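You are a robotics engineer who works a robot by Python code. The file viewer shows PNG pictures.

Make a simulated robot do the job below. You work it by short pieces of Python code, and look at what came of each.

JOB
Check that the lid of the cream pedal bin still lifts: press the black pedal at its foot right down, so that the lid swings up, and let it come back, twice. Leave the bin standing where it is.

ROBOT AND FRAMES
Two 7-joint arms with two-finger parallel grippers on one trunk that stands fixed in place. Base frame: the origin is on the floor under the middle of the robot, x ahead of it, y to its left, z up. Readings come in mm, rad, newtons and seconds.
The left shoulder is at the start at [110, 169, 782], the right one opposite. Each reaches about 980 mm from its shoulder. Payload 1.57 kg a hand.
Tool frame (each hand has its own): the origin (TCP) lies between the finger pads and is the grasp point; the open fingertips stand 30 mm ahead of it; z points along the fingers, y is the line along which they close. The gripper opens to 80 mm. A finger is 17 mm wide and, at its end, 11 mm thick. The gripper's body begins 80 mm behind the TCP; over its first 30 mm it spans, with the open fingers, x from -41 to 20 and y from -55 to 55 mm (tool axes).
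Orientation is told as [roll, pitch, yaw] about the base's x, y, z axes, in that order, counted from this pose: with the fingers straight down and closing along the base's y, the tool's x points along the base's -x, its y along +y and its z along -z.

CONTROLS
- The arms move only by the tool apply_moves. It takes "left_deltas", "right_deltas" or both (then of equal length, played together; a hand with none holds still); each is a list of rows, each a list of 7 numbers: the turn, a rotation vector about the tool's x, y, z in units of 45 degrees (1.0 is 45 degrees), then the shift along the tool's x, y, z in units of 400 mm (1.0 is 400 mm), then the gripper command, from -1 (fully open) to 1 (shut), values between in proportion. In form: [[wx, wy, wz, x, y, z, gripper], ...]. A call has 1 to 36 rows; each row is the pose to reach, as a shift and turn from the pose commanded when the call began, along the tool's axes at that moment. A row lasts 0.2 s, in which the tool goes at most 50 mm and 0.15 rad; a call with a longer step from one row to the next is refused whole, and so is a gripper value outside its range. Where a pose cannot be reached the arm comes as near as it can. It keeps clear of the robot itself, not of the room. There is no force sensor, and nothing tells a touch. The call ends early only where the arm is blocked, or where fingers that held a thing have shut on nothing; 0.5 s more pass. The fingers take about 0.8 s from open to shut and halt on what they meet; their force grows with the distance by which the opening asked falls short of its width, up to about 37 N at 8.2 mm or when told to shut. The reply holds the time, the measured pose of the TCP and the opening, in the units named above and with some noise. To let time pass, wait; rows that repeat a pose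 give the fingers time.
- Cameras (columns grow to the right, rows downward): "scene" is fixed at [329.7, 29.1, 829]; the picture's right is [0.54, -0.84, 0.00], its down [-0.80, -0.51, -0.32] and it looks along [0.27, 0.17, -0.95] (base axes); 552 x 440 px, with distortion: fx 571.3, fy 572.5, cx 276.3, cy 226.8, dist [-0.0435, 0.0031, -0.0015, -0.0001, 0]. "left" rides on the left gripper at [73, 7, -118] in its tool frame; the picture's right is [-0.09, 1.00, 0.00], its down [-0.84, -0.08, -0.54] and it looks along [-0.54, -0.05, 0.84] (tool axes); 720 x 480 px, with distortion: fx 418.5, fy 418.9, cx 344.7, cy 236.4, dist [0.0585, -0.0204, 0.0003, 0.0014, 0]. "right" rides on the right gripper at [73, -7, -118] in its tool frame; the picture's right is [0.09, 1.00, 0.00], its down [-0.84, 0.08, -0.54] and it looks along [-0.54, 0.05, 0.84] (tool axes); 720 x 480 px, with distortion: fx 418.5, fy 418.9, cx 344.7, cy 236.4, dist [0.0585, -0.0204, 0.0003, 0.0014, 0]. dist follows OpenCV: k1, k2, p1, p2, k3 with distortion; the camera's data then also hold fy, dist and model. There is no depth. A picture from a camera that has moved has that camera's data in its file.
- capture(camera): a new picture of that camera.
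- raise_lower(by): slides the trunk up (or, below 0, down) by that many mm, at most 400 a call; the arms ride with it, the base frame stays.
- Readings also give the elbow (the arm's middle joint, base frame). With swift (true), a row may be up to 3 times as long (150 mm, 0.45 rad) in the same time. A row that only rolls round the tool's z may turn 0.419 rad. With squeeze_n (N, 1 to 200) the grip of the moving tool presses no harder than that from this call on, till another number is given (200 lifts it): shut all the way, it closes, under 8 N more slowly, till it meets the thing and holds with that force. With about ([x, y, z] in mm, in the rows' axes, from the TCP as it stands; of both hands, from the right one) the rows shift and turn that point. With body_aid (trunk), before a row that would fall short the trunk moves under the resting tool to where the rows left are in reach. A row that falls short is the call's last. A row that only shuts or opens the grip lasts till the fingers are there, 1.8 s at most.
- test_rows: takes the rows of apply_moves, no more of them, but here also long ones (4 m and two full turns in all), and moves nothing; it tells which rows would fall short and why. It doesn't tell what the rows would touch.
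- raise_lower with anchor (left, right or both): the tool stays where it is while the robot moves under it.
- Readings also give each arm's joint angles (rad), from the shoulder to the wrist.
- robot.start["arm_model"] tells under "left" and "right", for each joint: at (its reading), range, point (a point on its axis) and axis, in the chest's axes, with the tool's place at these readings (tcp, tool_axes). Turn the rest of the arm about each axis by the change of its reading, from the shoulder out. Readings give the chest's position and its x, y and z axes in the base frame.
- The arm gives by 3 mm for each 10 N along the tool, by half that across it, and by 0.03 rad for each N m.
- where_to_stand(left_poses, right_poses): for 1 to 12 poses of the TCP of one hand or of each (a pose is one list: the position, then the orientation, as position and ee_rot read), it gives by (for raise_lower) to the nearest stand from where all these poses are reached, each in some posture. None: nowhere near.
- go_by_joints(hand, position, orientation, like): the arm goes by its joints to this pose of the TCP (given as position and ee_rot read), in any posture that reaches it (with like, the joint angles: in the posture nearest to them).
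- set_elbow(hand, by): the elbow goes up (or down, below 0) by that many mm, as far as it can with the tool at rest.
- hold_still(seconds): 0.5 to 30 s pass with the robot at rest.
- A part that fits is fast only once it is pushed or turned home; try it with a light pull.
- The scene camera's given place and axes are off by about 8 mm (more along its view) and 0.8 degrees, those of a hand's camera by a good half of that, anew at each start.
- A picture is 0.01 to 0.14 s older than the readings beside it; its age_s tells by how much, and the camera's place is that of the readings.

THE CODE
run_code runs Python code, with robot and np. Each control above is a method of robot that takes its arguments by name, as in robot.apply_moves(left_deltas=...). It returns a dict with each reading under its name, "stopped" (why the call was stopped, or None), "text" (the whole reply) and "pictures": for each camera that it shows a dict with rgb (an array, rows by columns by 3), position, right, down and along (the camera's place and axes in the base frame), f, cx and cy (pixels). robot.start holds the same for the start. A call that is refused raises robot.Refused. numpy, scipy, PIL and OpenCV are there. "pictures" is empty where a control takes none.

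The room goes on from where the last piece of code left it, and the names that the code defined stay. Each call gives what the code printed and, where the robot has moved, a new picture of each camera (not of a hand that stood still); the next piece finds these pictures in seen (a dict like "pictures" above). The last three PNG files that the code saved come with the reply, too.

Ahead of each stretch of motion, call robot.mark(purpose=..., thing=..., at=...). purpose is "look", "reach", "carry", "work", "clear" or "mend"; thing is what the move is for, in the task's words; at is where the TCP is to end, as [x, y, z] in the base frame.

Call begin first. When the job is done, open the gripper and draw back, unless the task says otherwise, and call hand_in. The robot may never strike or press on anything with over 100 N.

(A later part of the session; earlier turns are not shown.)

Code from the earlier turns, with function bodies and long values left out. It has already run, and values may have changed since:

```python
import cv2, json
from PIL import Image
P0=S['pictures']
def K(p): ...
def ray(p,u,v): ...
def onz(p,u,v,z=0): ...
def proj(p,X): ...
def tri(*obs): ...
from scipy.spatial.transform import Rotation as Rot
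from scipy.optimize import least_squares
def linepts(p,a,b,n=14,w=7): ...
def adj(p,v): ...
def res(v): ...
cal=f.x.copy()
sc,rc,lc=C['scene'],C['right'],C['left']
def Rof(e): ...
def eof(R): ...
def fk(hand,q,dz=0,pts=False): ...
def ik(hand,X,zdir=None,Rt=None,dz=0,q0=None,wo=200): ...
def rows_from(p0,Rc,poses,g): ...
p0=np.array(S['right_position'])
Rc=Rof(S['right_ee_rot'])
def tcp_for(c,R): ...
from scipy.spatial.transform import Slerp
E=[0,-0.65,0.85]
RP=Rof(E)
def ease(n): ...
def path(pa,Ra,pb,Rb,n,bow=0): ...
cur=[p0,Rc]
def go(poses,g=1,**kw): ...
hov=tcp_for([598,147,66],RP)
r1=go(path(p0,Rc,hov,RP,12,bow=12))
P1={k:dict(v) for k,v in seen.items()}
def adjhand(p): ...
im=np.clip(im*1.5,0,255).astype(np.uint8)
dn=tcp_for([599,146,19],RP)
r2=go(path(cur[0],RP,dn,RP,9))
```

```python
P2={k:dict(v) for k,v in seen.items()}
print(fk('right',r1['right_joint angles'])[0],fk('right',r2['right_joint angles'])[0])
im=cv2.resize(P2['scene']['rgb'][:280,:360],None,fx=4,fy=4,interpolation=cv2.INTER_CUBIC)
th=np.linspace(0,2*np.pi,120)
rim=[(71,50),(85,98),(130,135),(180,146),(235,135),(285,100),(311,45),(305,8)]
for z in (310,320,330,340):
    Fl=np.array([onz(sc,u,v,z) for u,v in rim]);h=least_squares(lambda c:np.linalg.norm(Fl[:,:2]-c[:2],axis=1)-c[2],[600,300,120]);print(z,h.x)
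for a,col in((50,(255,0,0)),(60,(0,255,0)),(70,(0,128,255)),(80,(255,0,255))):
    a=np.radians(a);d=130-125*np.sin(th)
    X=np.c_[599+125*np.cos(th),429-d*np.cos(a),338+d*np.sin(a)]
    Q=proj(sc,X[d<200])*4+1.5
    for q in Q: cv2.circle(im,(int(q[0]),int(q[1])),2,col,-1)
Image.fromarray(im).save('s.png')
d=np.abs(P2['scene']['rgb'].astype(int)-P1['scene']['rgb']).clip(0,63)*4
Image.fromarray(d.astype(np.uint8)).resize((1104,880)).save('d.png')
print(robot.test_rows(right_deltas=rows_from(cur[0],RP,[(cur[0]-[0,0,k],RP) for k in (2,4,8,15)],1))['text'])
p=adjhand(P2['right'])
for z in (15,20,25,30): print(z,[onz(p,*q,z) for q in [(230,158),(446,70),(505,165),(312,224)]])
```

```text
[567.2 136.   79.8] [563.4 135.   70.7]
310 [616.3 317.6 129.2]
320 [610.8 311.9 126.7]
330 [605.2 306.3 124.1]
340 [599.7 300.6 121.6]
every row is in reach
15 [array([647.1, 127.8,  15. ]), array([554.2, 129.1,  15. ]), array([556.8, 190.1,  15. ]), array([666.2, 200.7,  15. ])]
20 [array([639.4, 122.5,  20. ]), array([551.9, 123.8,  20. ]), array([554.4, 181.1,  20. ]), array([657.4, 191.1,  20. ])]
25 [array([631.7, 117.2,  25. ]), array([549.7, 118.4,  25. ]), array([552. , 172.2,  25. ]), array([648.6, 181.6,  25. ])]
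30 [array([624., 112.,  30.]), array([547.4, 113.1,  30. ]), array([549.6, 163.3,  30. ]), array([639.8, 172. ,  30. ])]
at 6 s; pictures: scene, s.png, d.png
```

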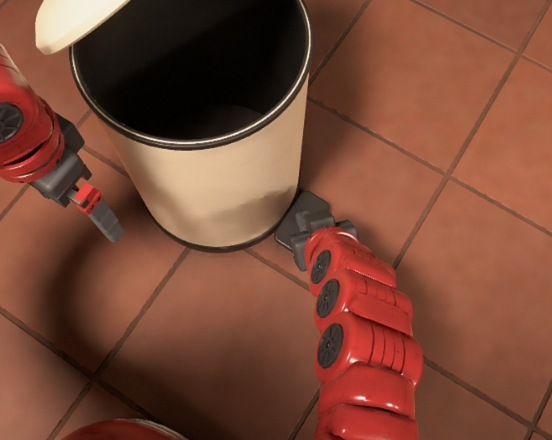

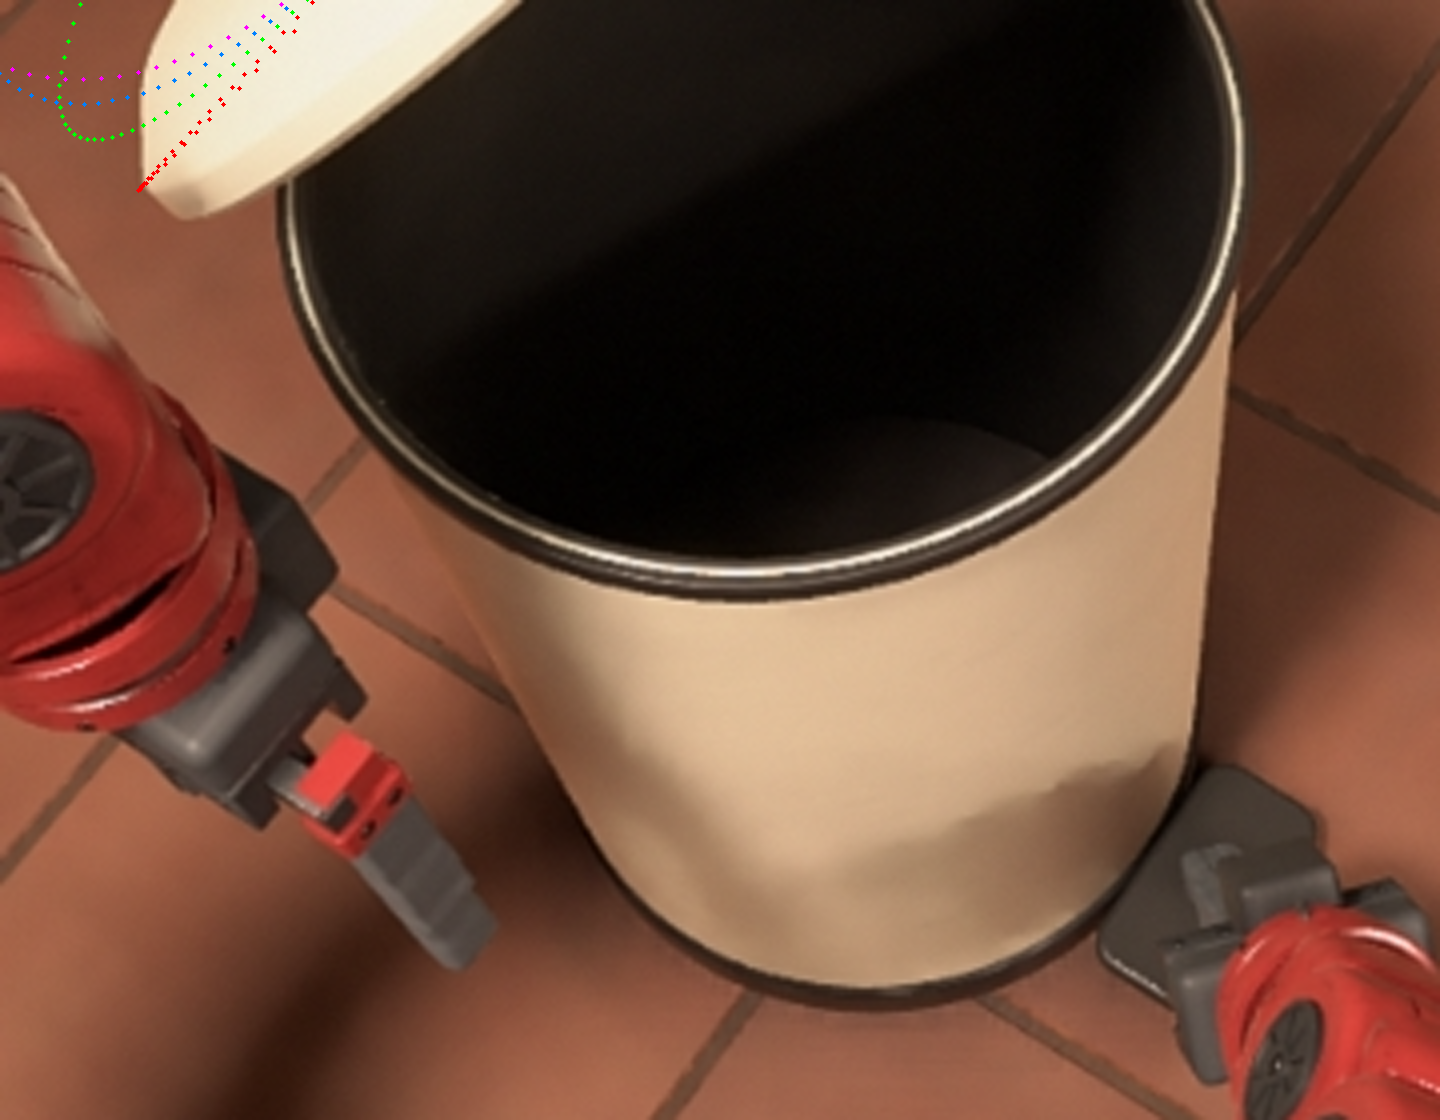

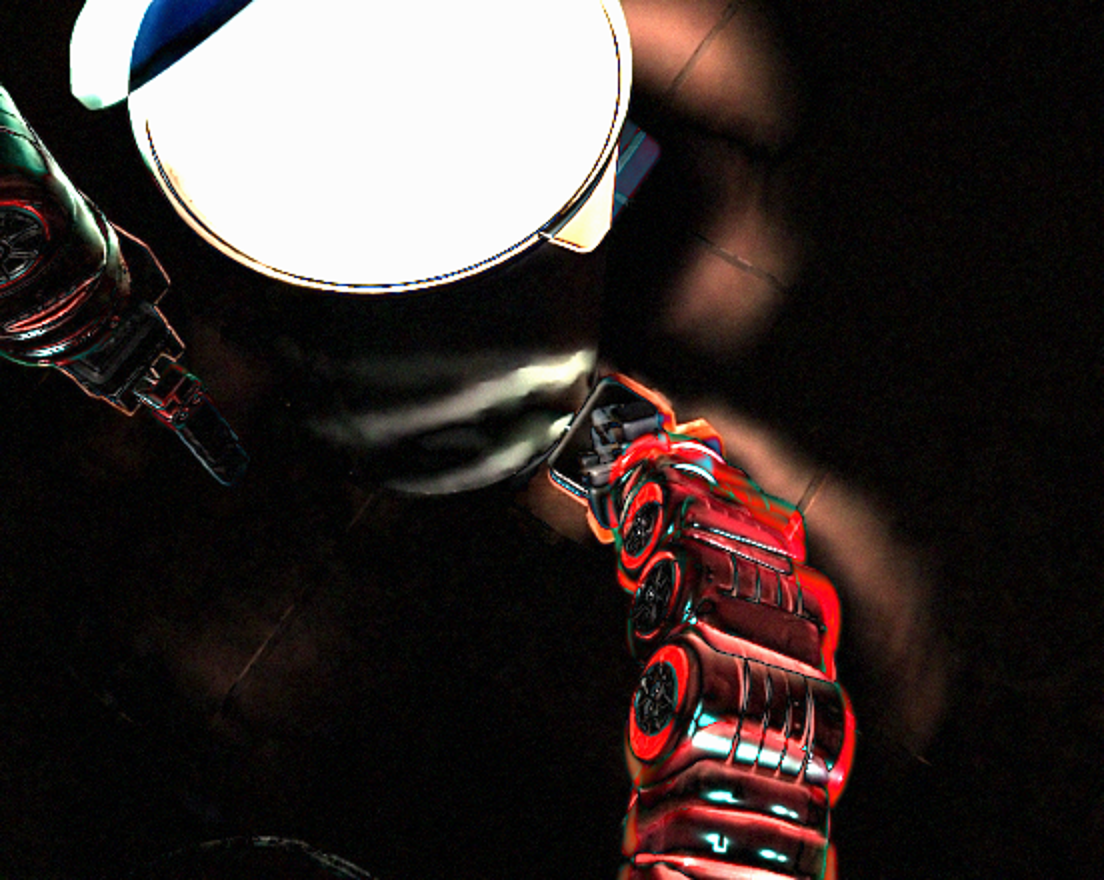

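```python
dn=tcp_for([599,146,10],RP)
robot.mark(purpose='work',thing='black pedal',at=dn.tolist())
r3=go(path(cur[0],RP,dn,RP,3))
```

```text
t: 7.3
left_position: [405.0, 318.2, 284.8]
left_ee_rot: [-0.003, 0.002, 0.0]
left_finger_gap: 80.0
left_joint angles: [0.476, 0.124, 0.62, 0.59, 1.625, -0.688, 0.389]
left_elbow: [229.5, 388.9, 504.4]
right_position: [591.9, 136.6, 45.6]
right_ee_rot: [0.0, -0.655, 0.85]
right_finger_gap: 0.0
right_joint angles: [-0.246, 0.183, -0.11, 0.15, 0.244, -0.199, -0.707]
right_elbow: [338.7, -53.4, 328.5]
right joints allow a turn about the tool's z of: [3.665, -2.269]
trunk travel left (down, up): [-96.0, 794.0]
chest position: [1.8, 1.6, 696.5]
chest axes: [[1.0, 0.0, -0.0016], [0.0, 1.0, -0.0008], [0.0016, 0.0008, 1.0]]
cmd [590.7 136.5  38.1]
at 7 s; pictures: scene, right
```

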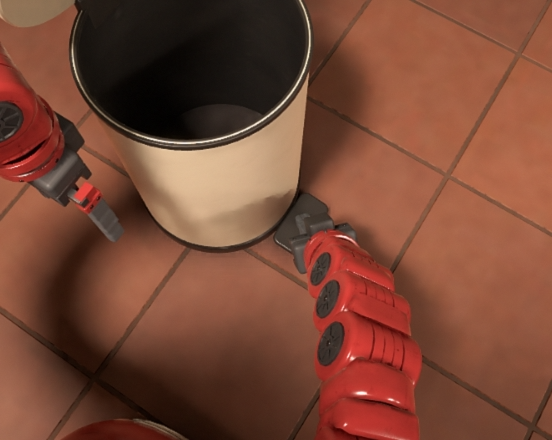

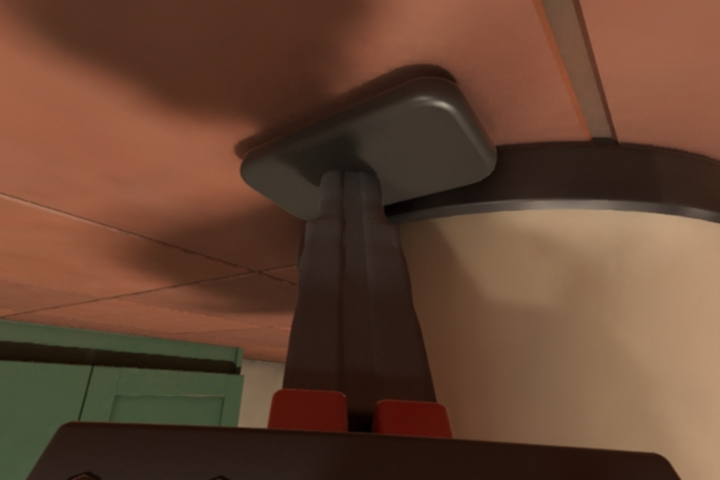

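```python
P3={k:dict(v) for k,v in seen.items()}
dn=tcp_for([599,146,6],RP)
robot.mark(purpose='work',thing='black pedal',at=dn.tolist())
r4=go(path(cur[0],RP,dn,RP,2))
P4=r4['pictures'] if r4['pictures'] else {'scene':robot.capture(camera='scene')['pictures']['scene']}
a=np.vstack([P3['scene']['rgb'][:70,:160],P4['scene']['rgb'][:70,:160]])
Image.fromarray(a).resize((960,840),Image.BICUBIC).save('s.png')
d=np.abs(P4['scene']['rgb'].astype(int)-P3['scene']['rgb']).clip(0,63)*4
Image.fromarray(d.astype(np.uint8)).resize((1104,880)).save('d.png')
```

```text
t: 8.0
left_position: [404.7, 318.1, 285.0]
left_ee_rot: [-0.003, 0.002, 0.0]
left_finger_gap: 80.0
left_joint angles: [0.476, 0.124, 0.621, 0.59, 1.623, -0.686, 0.389]
left_elbow: [225.0, 391.9, 504.5]
right_position: [591.7, 136.4, 45.2]
right_ee_rot: [-0.001, -0.661, 0.849]
right_finger_gap: 0.0
right_joint angles: [-0.243, 0.185, -0.11, 0.147, 0.25, -0.195, -0.714]
right_elbow: [335.9, -59.1, 335.0]
right joints allow a turn about the tool's z of: [3.665, -2.269]
trunk travel left (down, up): [-96.0, 794.0]
chest position: [1.2, 1.4, 696.8]
chest axes: [[1.0, -0.0001, -0.0007], [0.0001, 1.0, -0.0006], [0.0007, 0.0006, 1.0]]
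cmd [590.7 136.5  34.1]
at 8 s; pictures: scene, s.png, d.png
```

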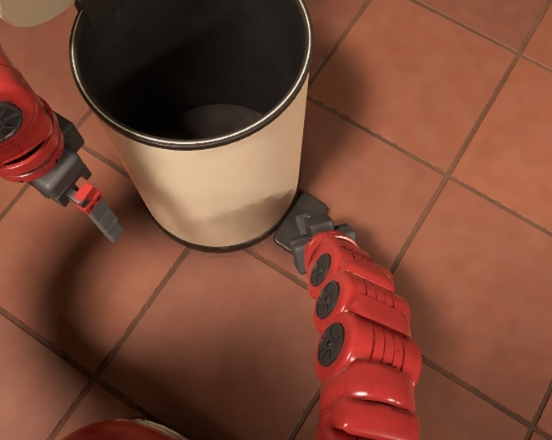

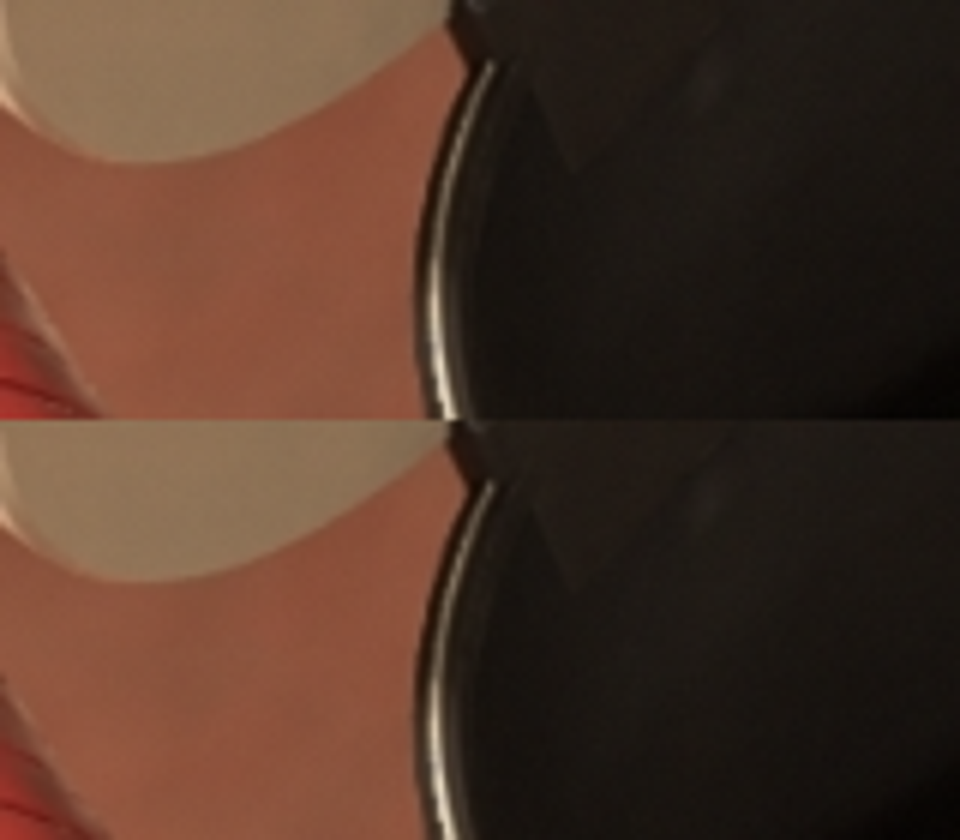

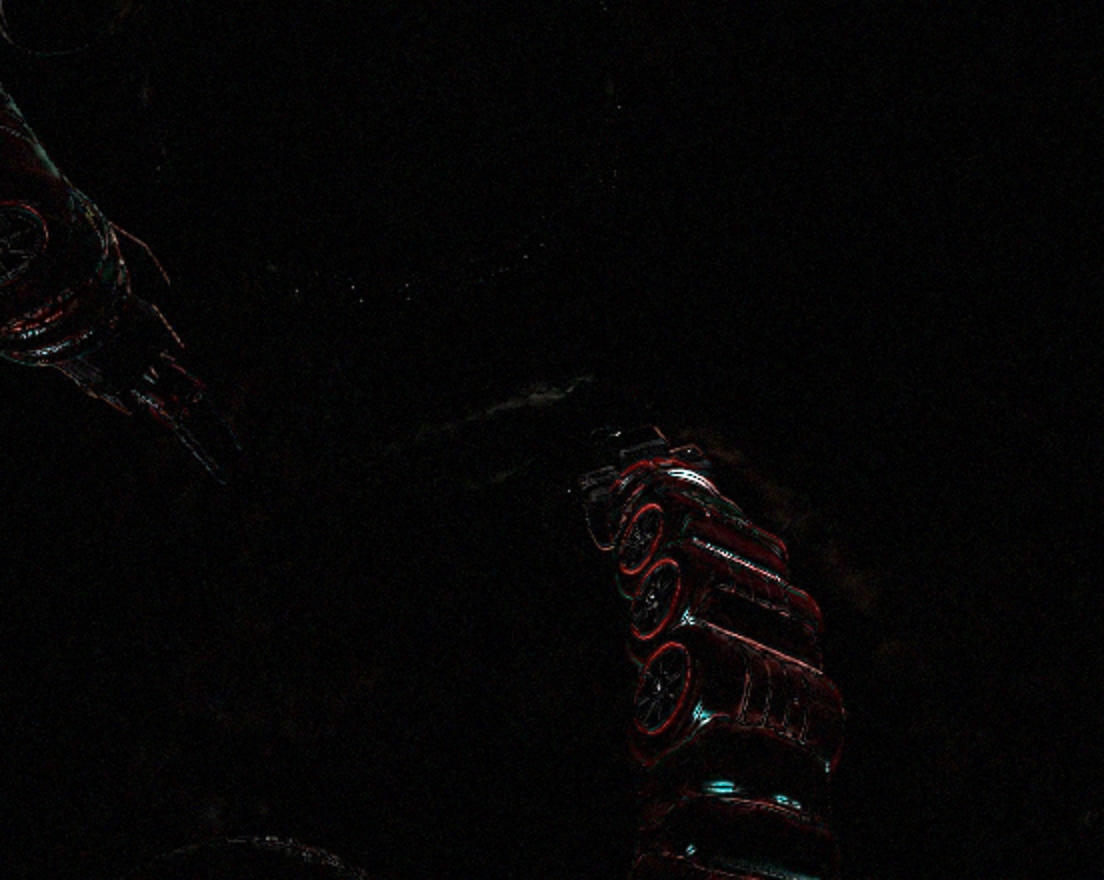

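```python
up=tcp_for([599,146,53],RP)
robot.mark(purpose='work',thing='black pedal',at=up.tolist())
r5=go(path(cur[0],RP,up,RP,8))
```

```text
t: 10.0
left_position: [405.0, 318.2, 284.7]
left_ee_rot: [-0.003, 0.002, 0.0]
left_finger_gap: 80.0
left_joint angles: [0.478, 0.124, 0.62, 0.59, 1.625, -0.688, 0.391]
left_elbow: [225.0, 391.9, 504.5]
right_position: [591.3, 136.4, 81.4]
right_ee_rot: [-0.003, -0.648, 0.85]
right_finger_gap: 0.0
right_joint angles: [-0.281, 0.148, -0.106, 0.241, 0.159, -0.283, -0.604]
right_elbow: [319.1, -57.6, 331.5]
right joints allow a turn about the tool's z of: [3.665, -2.443]
trunk travel left (down, up): [-96.0, 794.0]
chest position: [2.1, 1.7, 696.6]
chest axes: [[1.0, 0.0, -0.0021], [0.0, 1.0, -0.001], [0.0021, 0.001, 1.0]]
cmd [590.7 136.5  81.1]
at 10 s; pictures: scene, right
```

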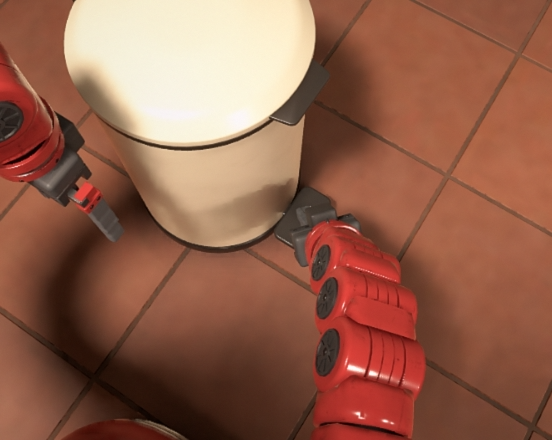

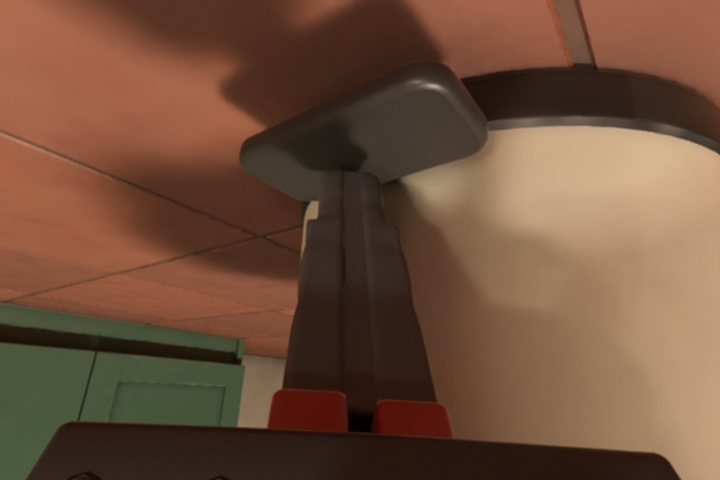

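```python
P5={k:dict(v) for k,v in seen.items()}
print('lid area change',np.abs(P5['scene']['rgb'][:160,90:340].astype(int)-P1['scene']['rgb'][:160,90:340]).mean())
dn=tcp_for([599,146,8],RP)
robot.mark(purpose='work',thing='black pedal',at=dn.tolist())
r6=go(path(cur[0],RP,dn,RP,9))
```

```text
lid area change 0.8489666666666666
t: 12.1
left_position: [404.8, 318.2, 284.9]
left_ee_rot: [-0.003, 0.002, 0.0]
left_finger_gap: 80.0
left_joint angles: [0.476, 0.124, 0.62, 0.59, 1.623, -0.688, 0.389]
left_elbow: [228.1, 392.6, 502.5]
right_position: [590.4, 138.2, 44.7]
right_ee_rot: [0.004, -0.656, 0.849]
right_finger_gap: 0.0
right_joint angles: [-0.241, 0.185, -0.112, 0.147, 0.248, -0.199, -0.712]
right_elbow: [336.2, -56.7, 331.0]
right joints allow a turn about the tool's z of: [3.665, -2.269]
trunk travel left (down, up): [-96.0, 794.0]
chest position: [1.4, 1.6, 696.6]
chest axes: [[1.0, 0.0002, -0.0009], [-0.0002, 1.0, -0.0007], [0.0009, 0.0007, 1.0]]
cmd [590.7 136.5  36.1]
at 12 s; pictures: scene, right
```

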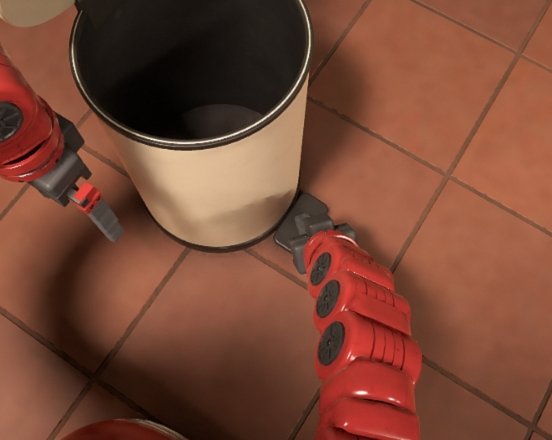

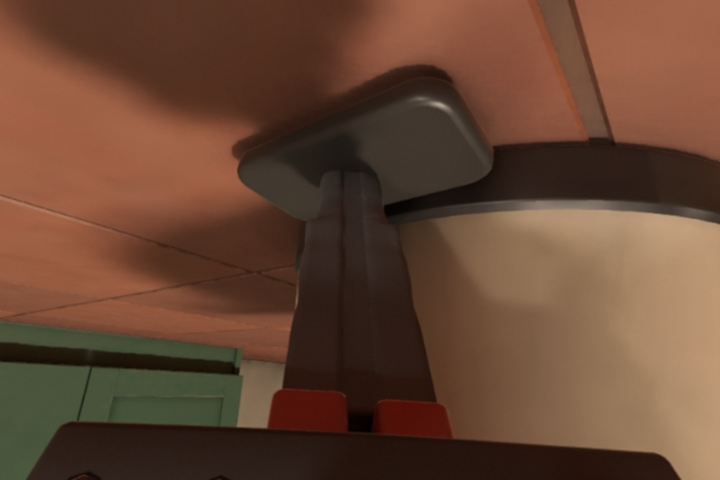

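```python
print('lid vs first press',np.abs(seen['scene']['rgb'][:35,:80].astype(int)-P4['scene']['rgb'][:35,:80]).mean())
dzs=[3,9,16,23,30,38,47,59,74,91,108,122,132,137,138]
fr=[0,0,0,0,0,0,0,.04,.14,.31,.52,.72,.88,.97,1]
poses=[(cur[0]+np.array([-20*s,-100*s,z]),RP) for z,s in zip(dzs,fr)]
gs=[1]*9+[.6,.1,-.4,-.8,-1,-1]
t=robot.test_rows(right_deltas=rows_from(cur[0],RP,poses,gs))['text'];print(t)
if 'every row is in reach' in t:
    robot.mark(purpose='clear',thing='black pedal',at=poses[-1][0].tolist())
    r7=go(poses,gs)
```

```text
lid vs first press 0.8260714285714286
every row is in reach
t: 15.9
left_position: [405.0, 318.2, 284.7]
left_ee_rot: [-0.003, 0.002, 0.0]
left_finger_gap: 80.0
left_joint angles: [0.478, 0.126, 0.62, 0.59, 1.625, -0.688, 0.391]
left_elbow: [228.9, 391.3, 503.1]
right_position: [570.7, 36.4, 176.3]
right_ee_rot: [0.002, -0.648, 0.849]
right_finger_gap: 79.9
right_joint angles: [-0.265, 0.059, 0.063, 0.447, 0.464, -0.468, -0.518]
right_elbow: [296.1, -145.0, 335.0]
right joints allow a turn about the tool's z of: [0.0, -2.793]
trunk travel left (down, up): [-96.0, 794.0]
chest position: [2.0, 1.5, 696.0]
chest axes: [[1.0, 0.0, -0.002], [0.0, 1.0, -0.0007], [0.002, 0.0007, 1.0]]
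cmd [570.7  36.5 174.1]
at 16 s; pictures: scene, right
```

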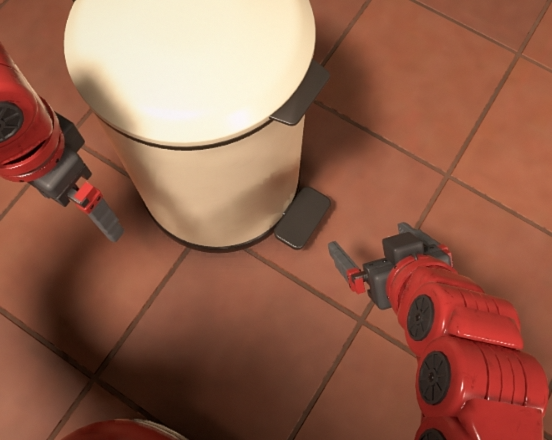

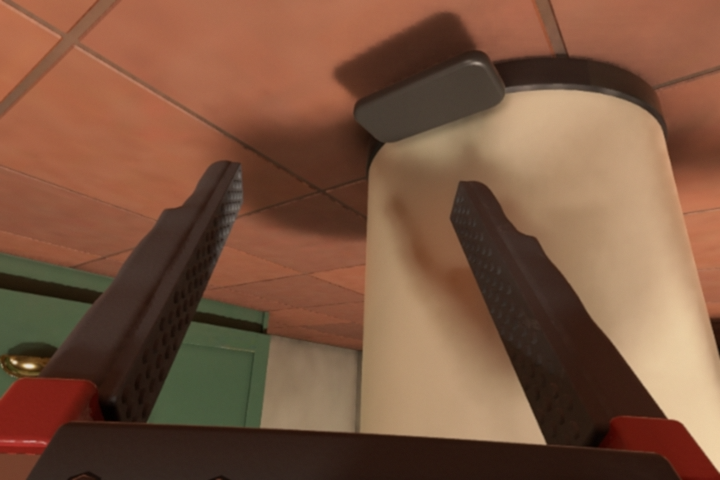

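Request:
hand_in()

```text
Handed in.
```

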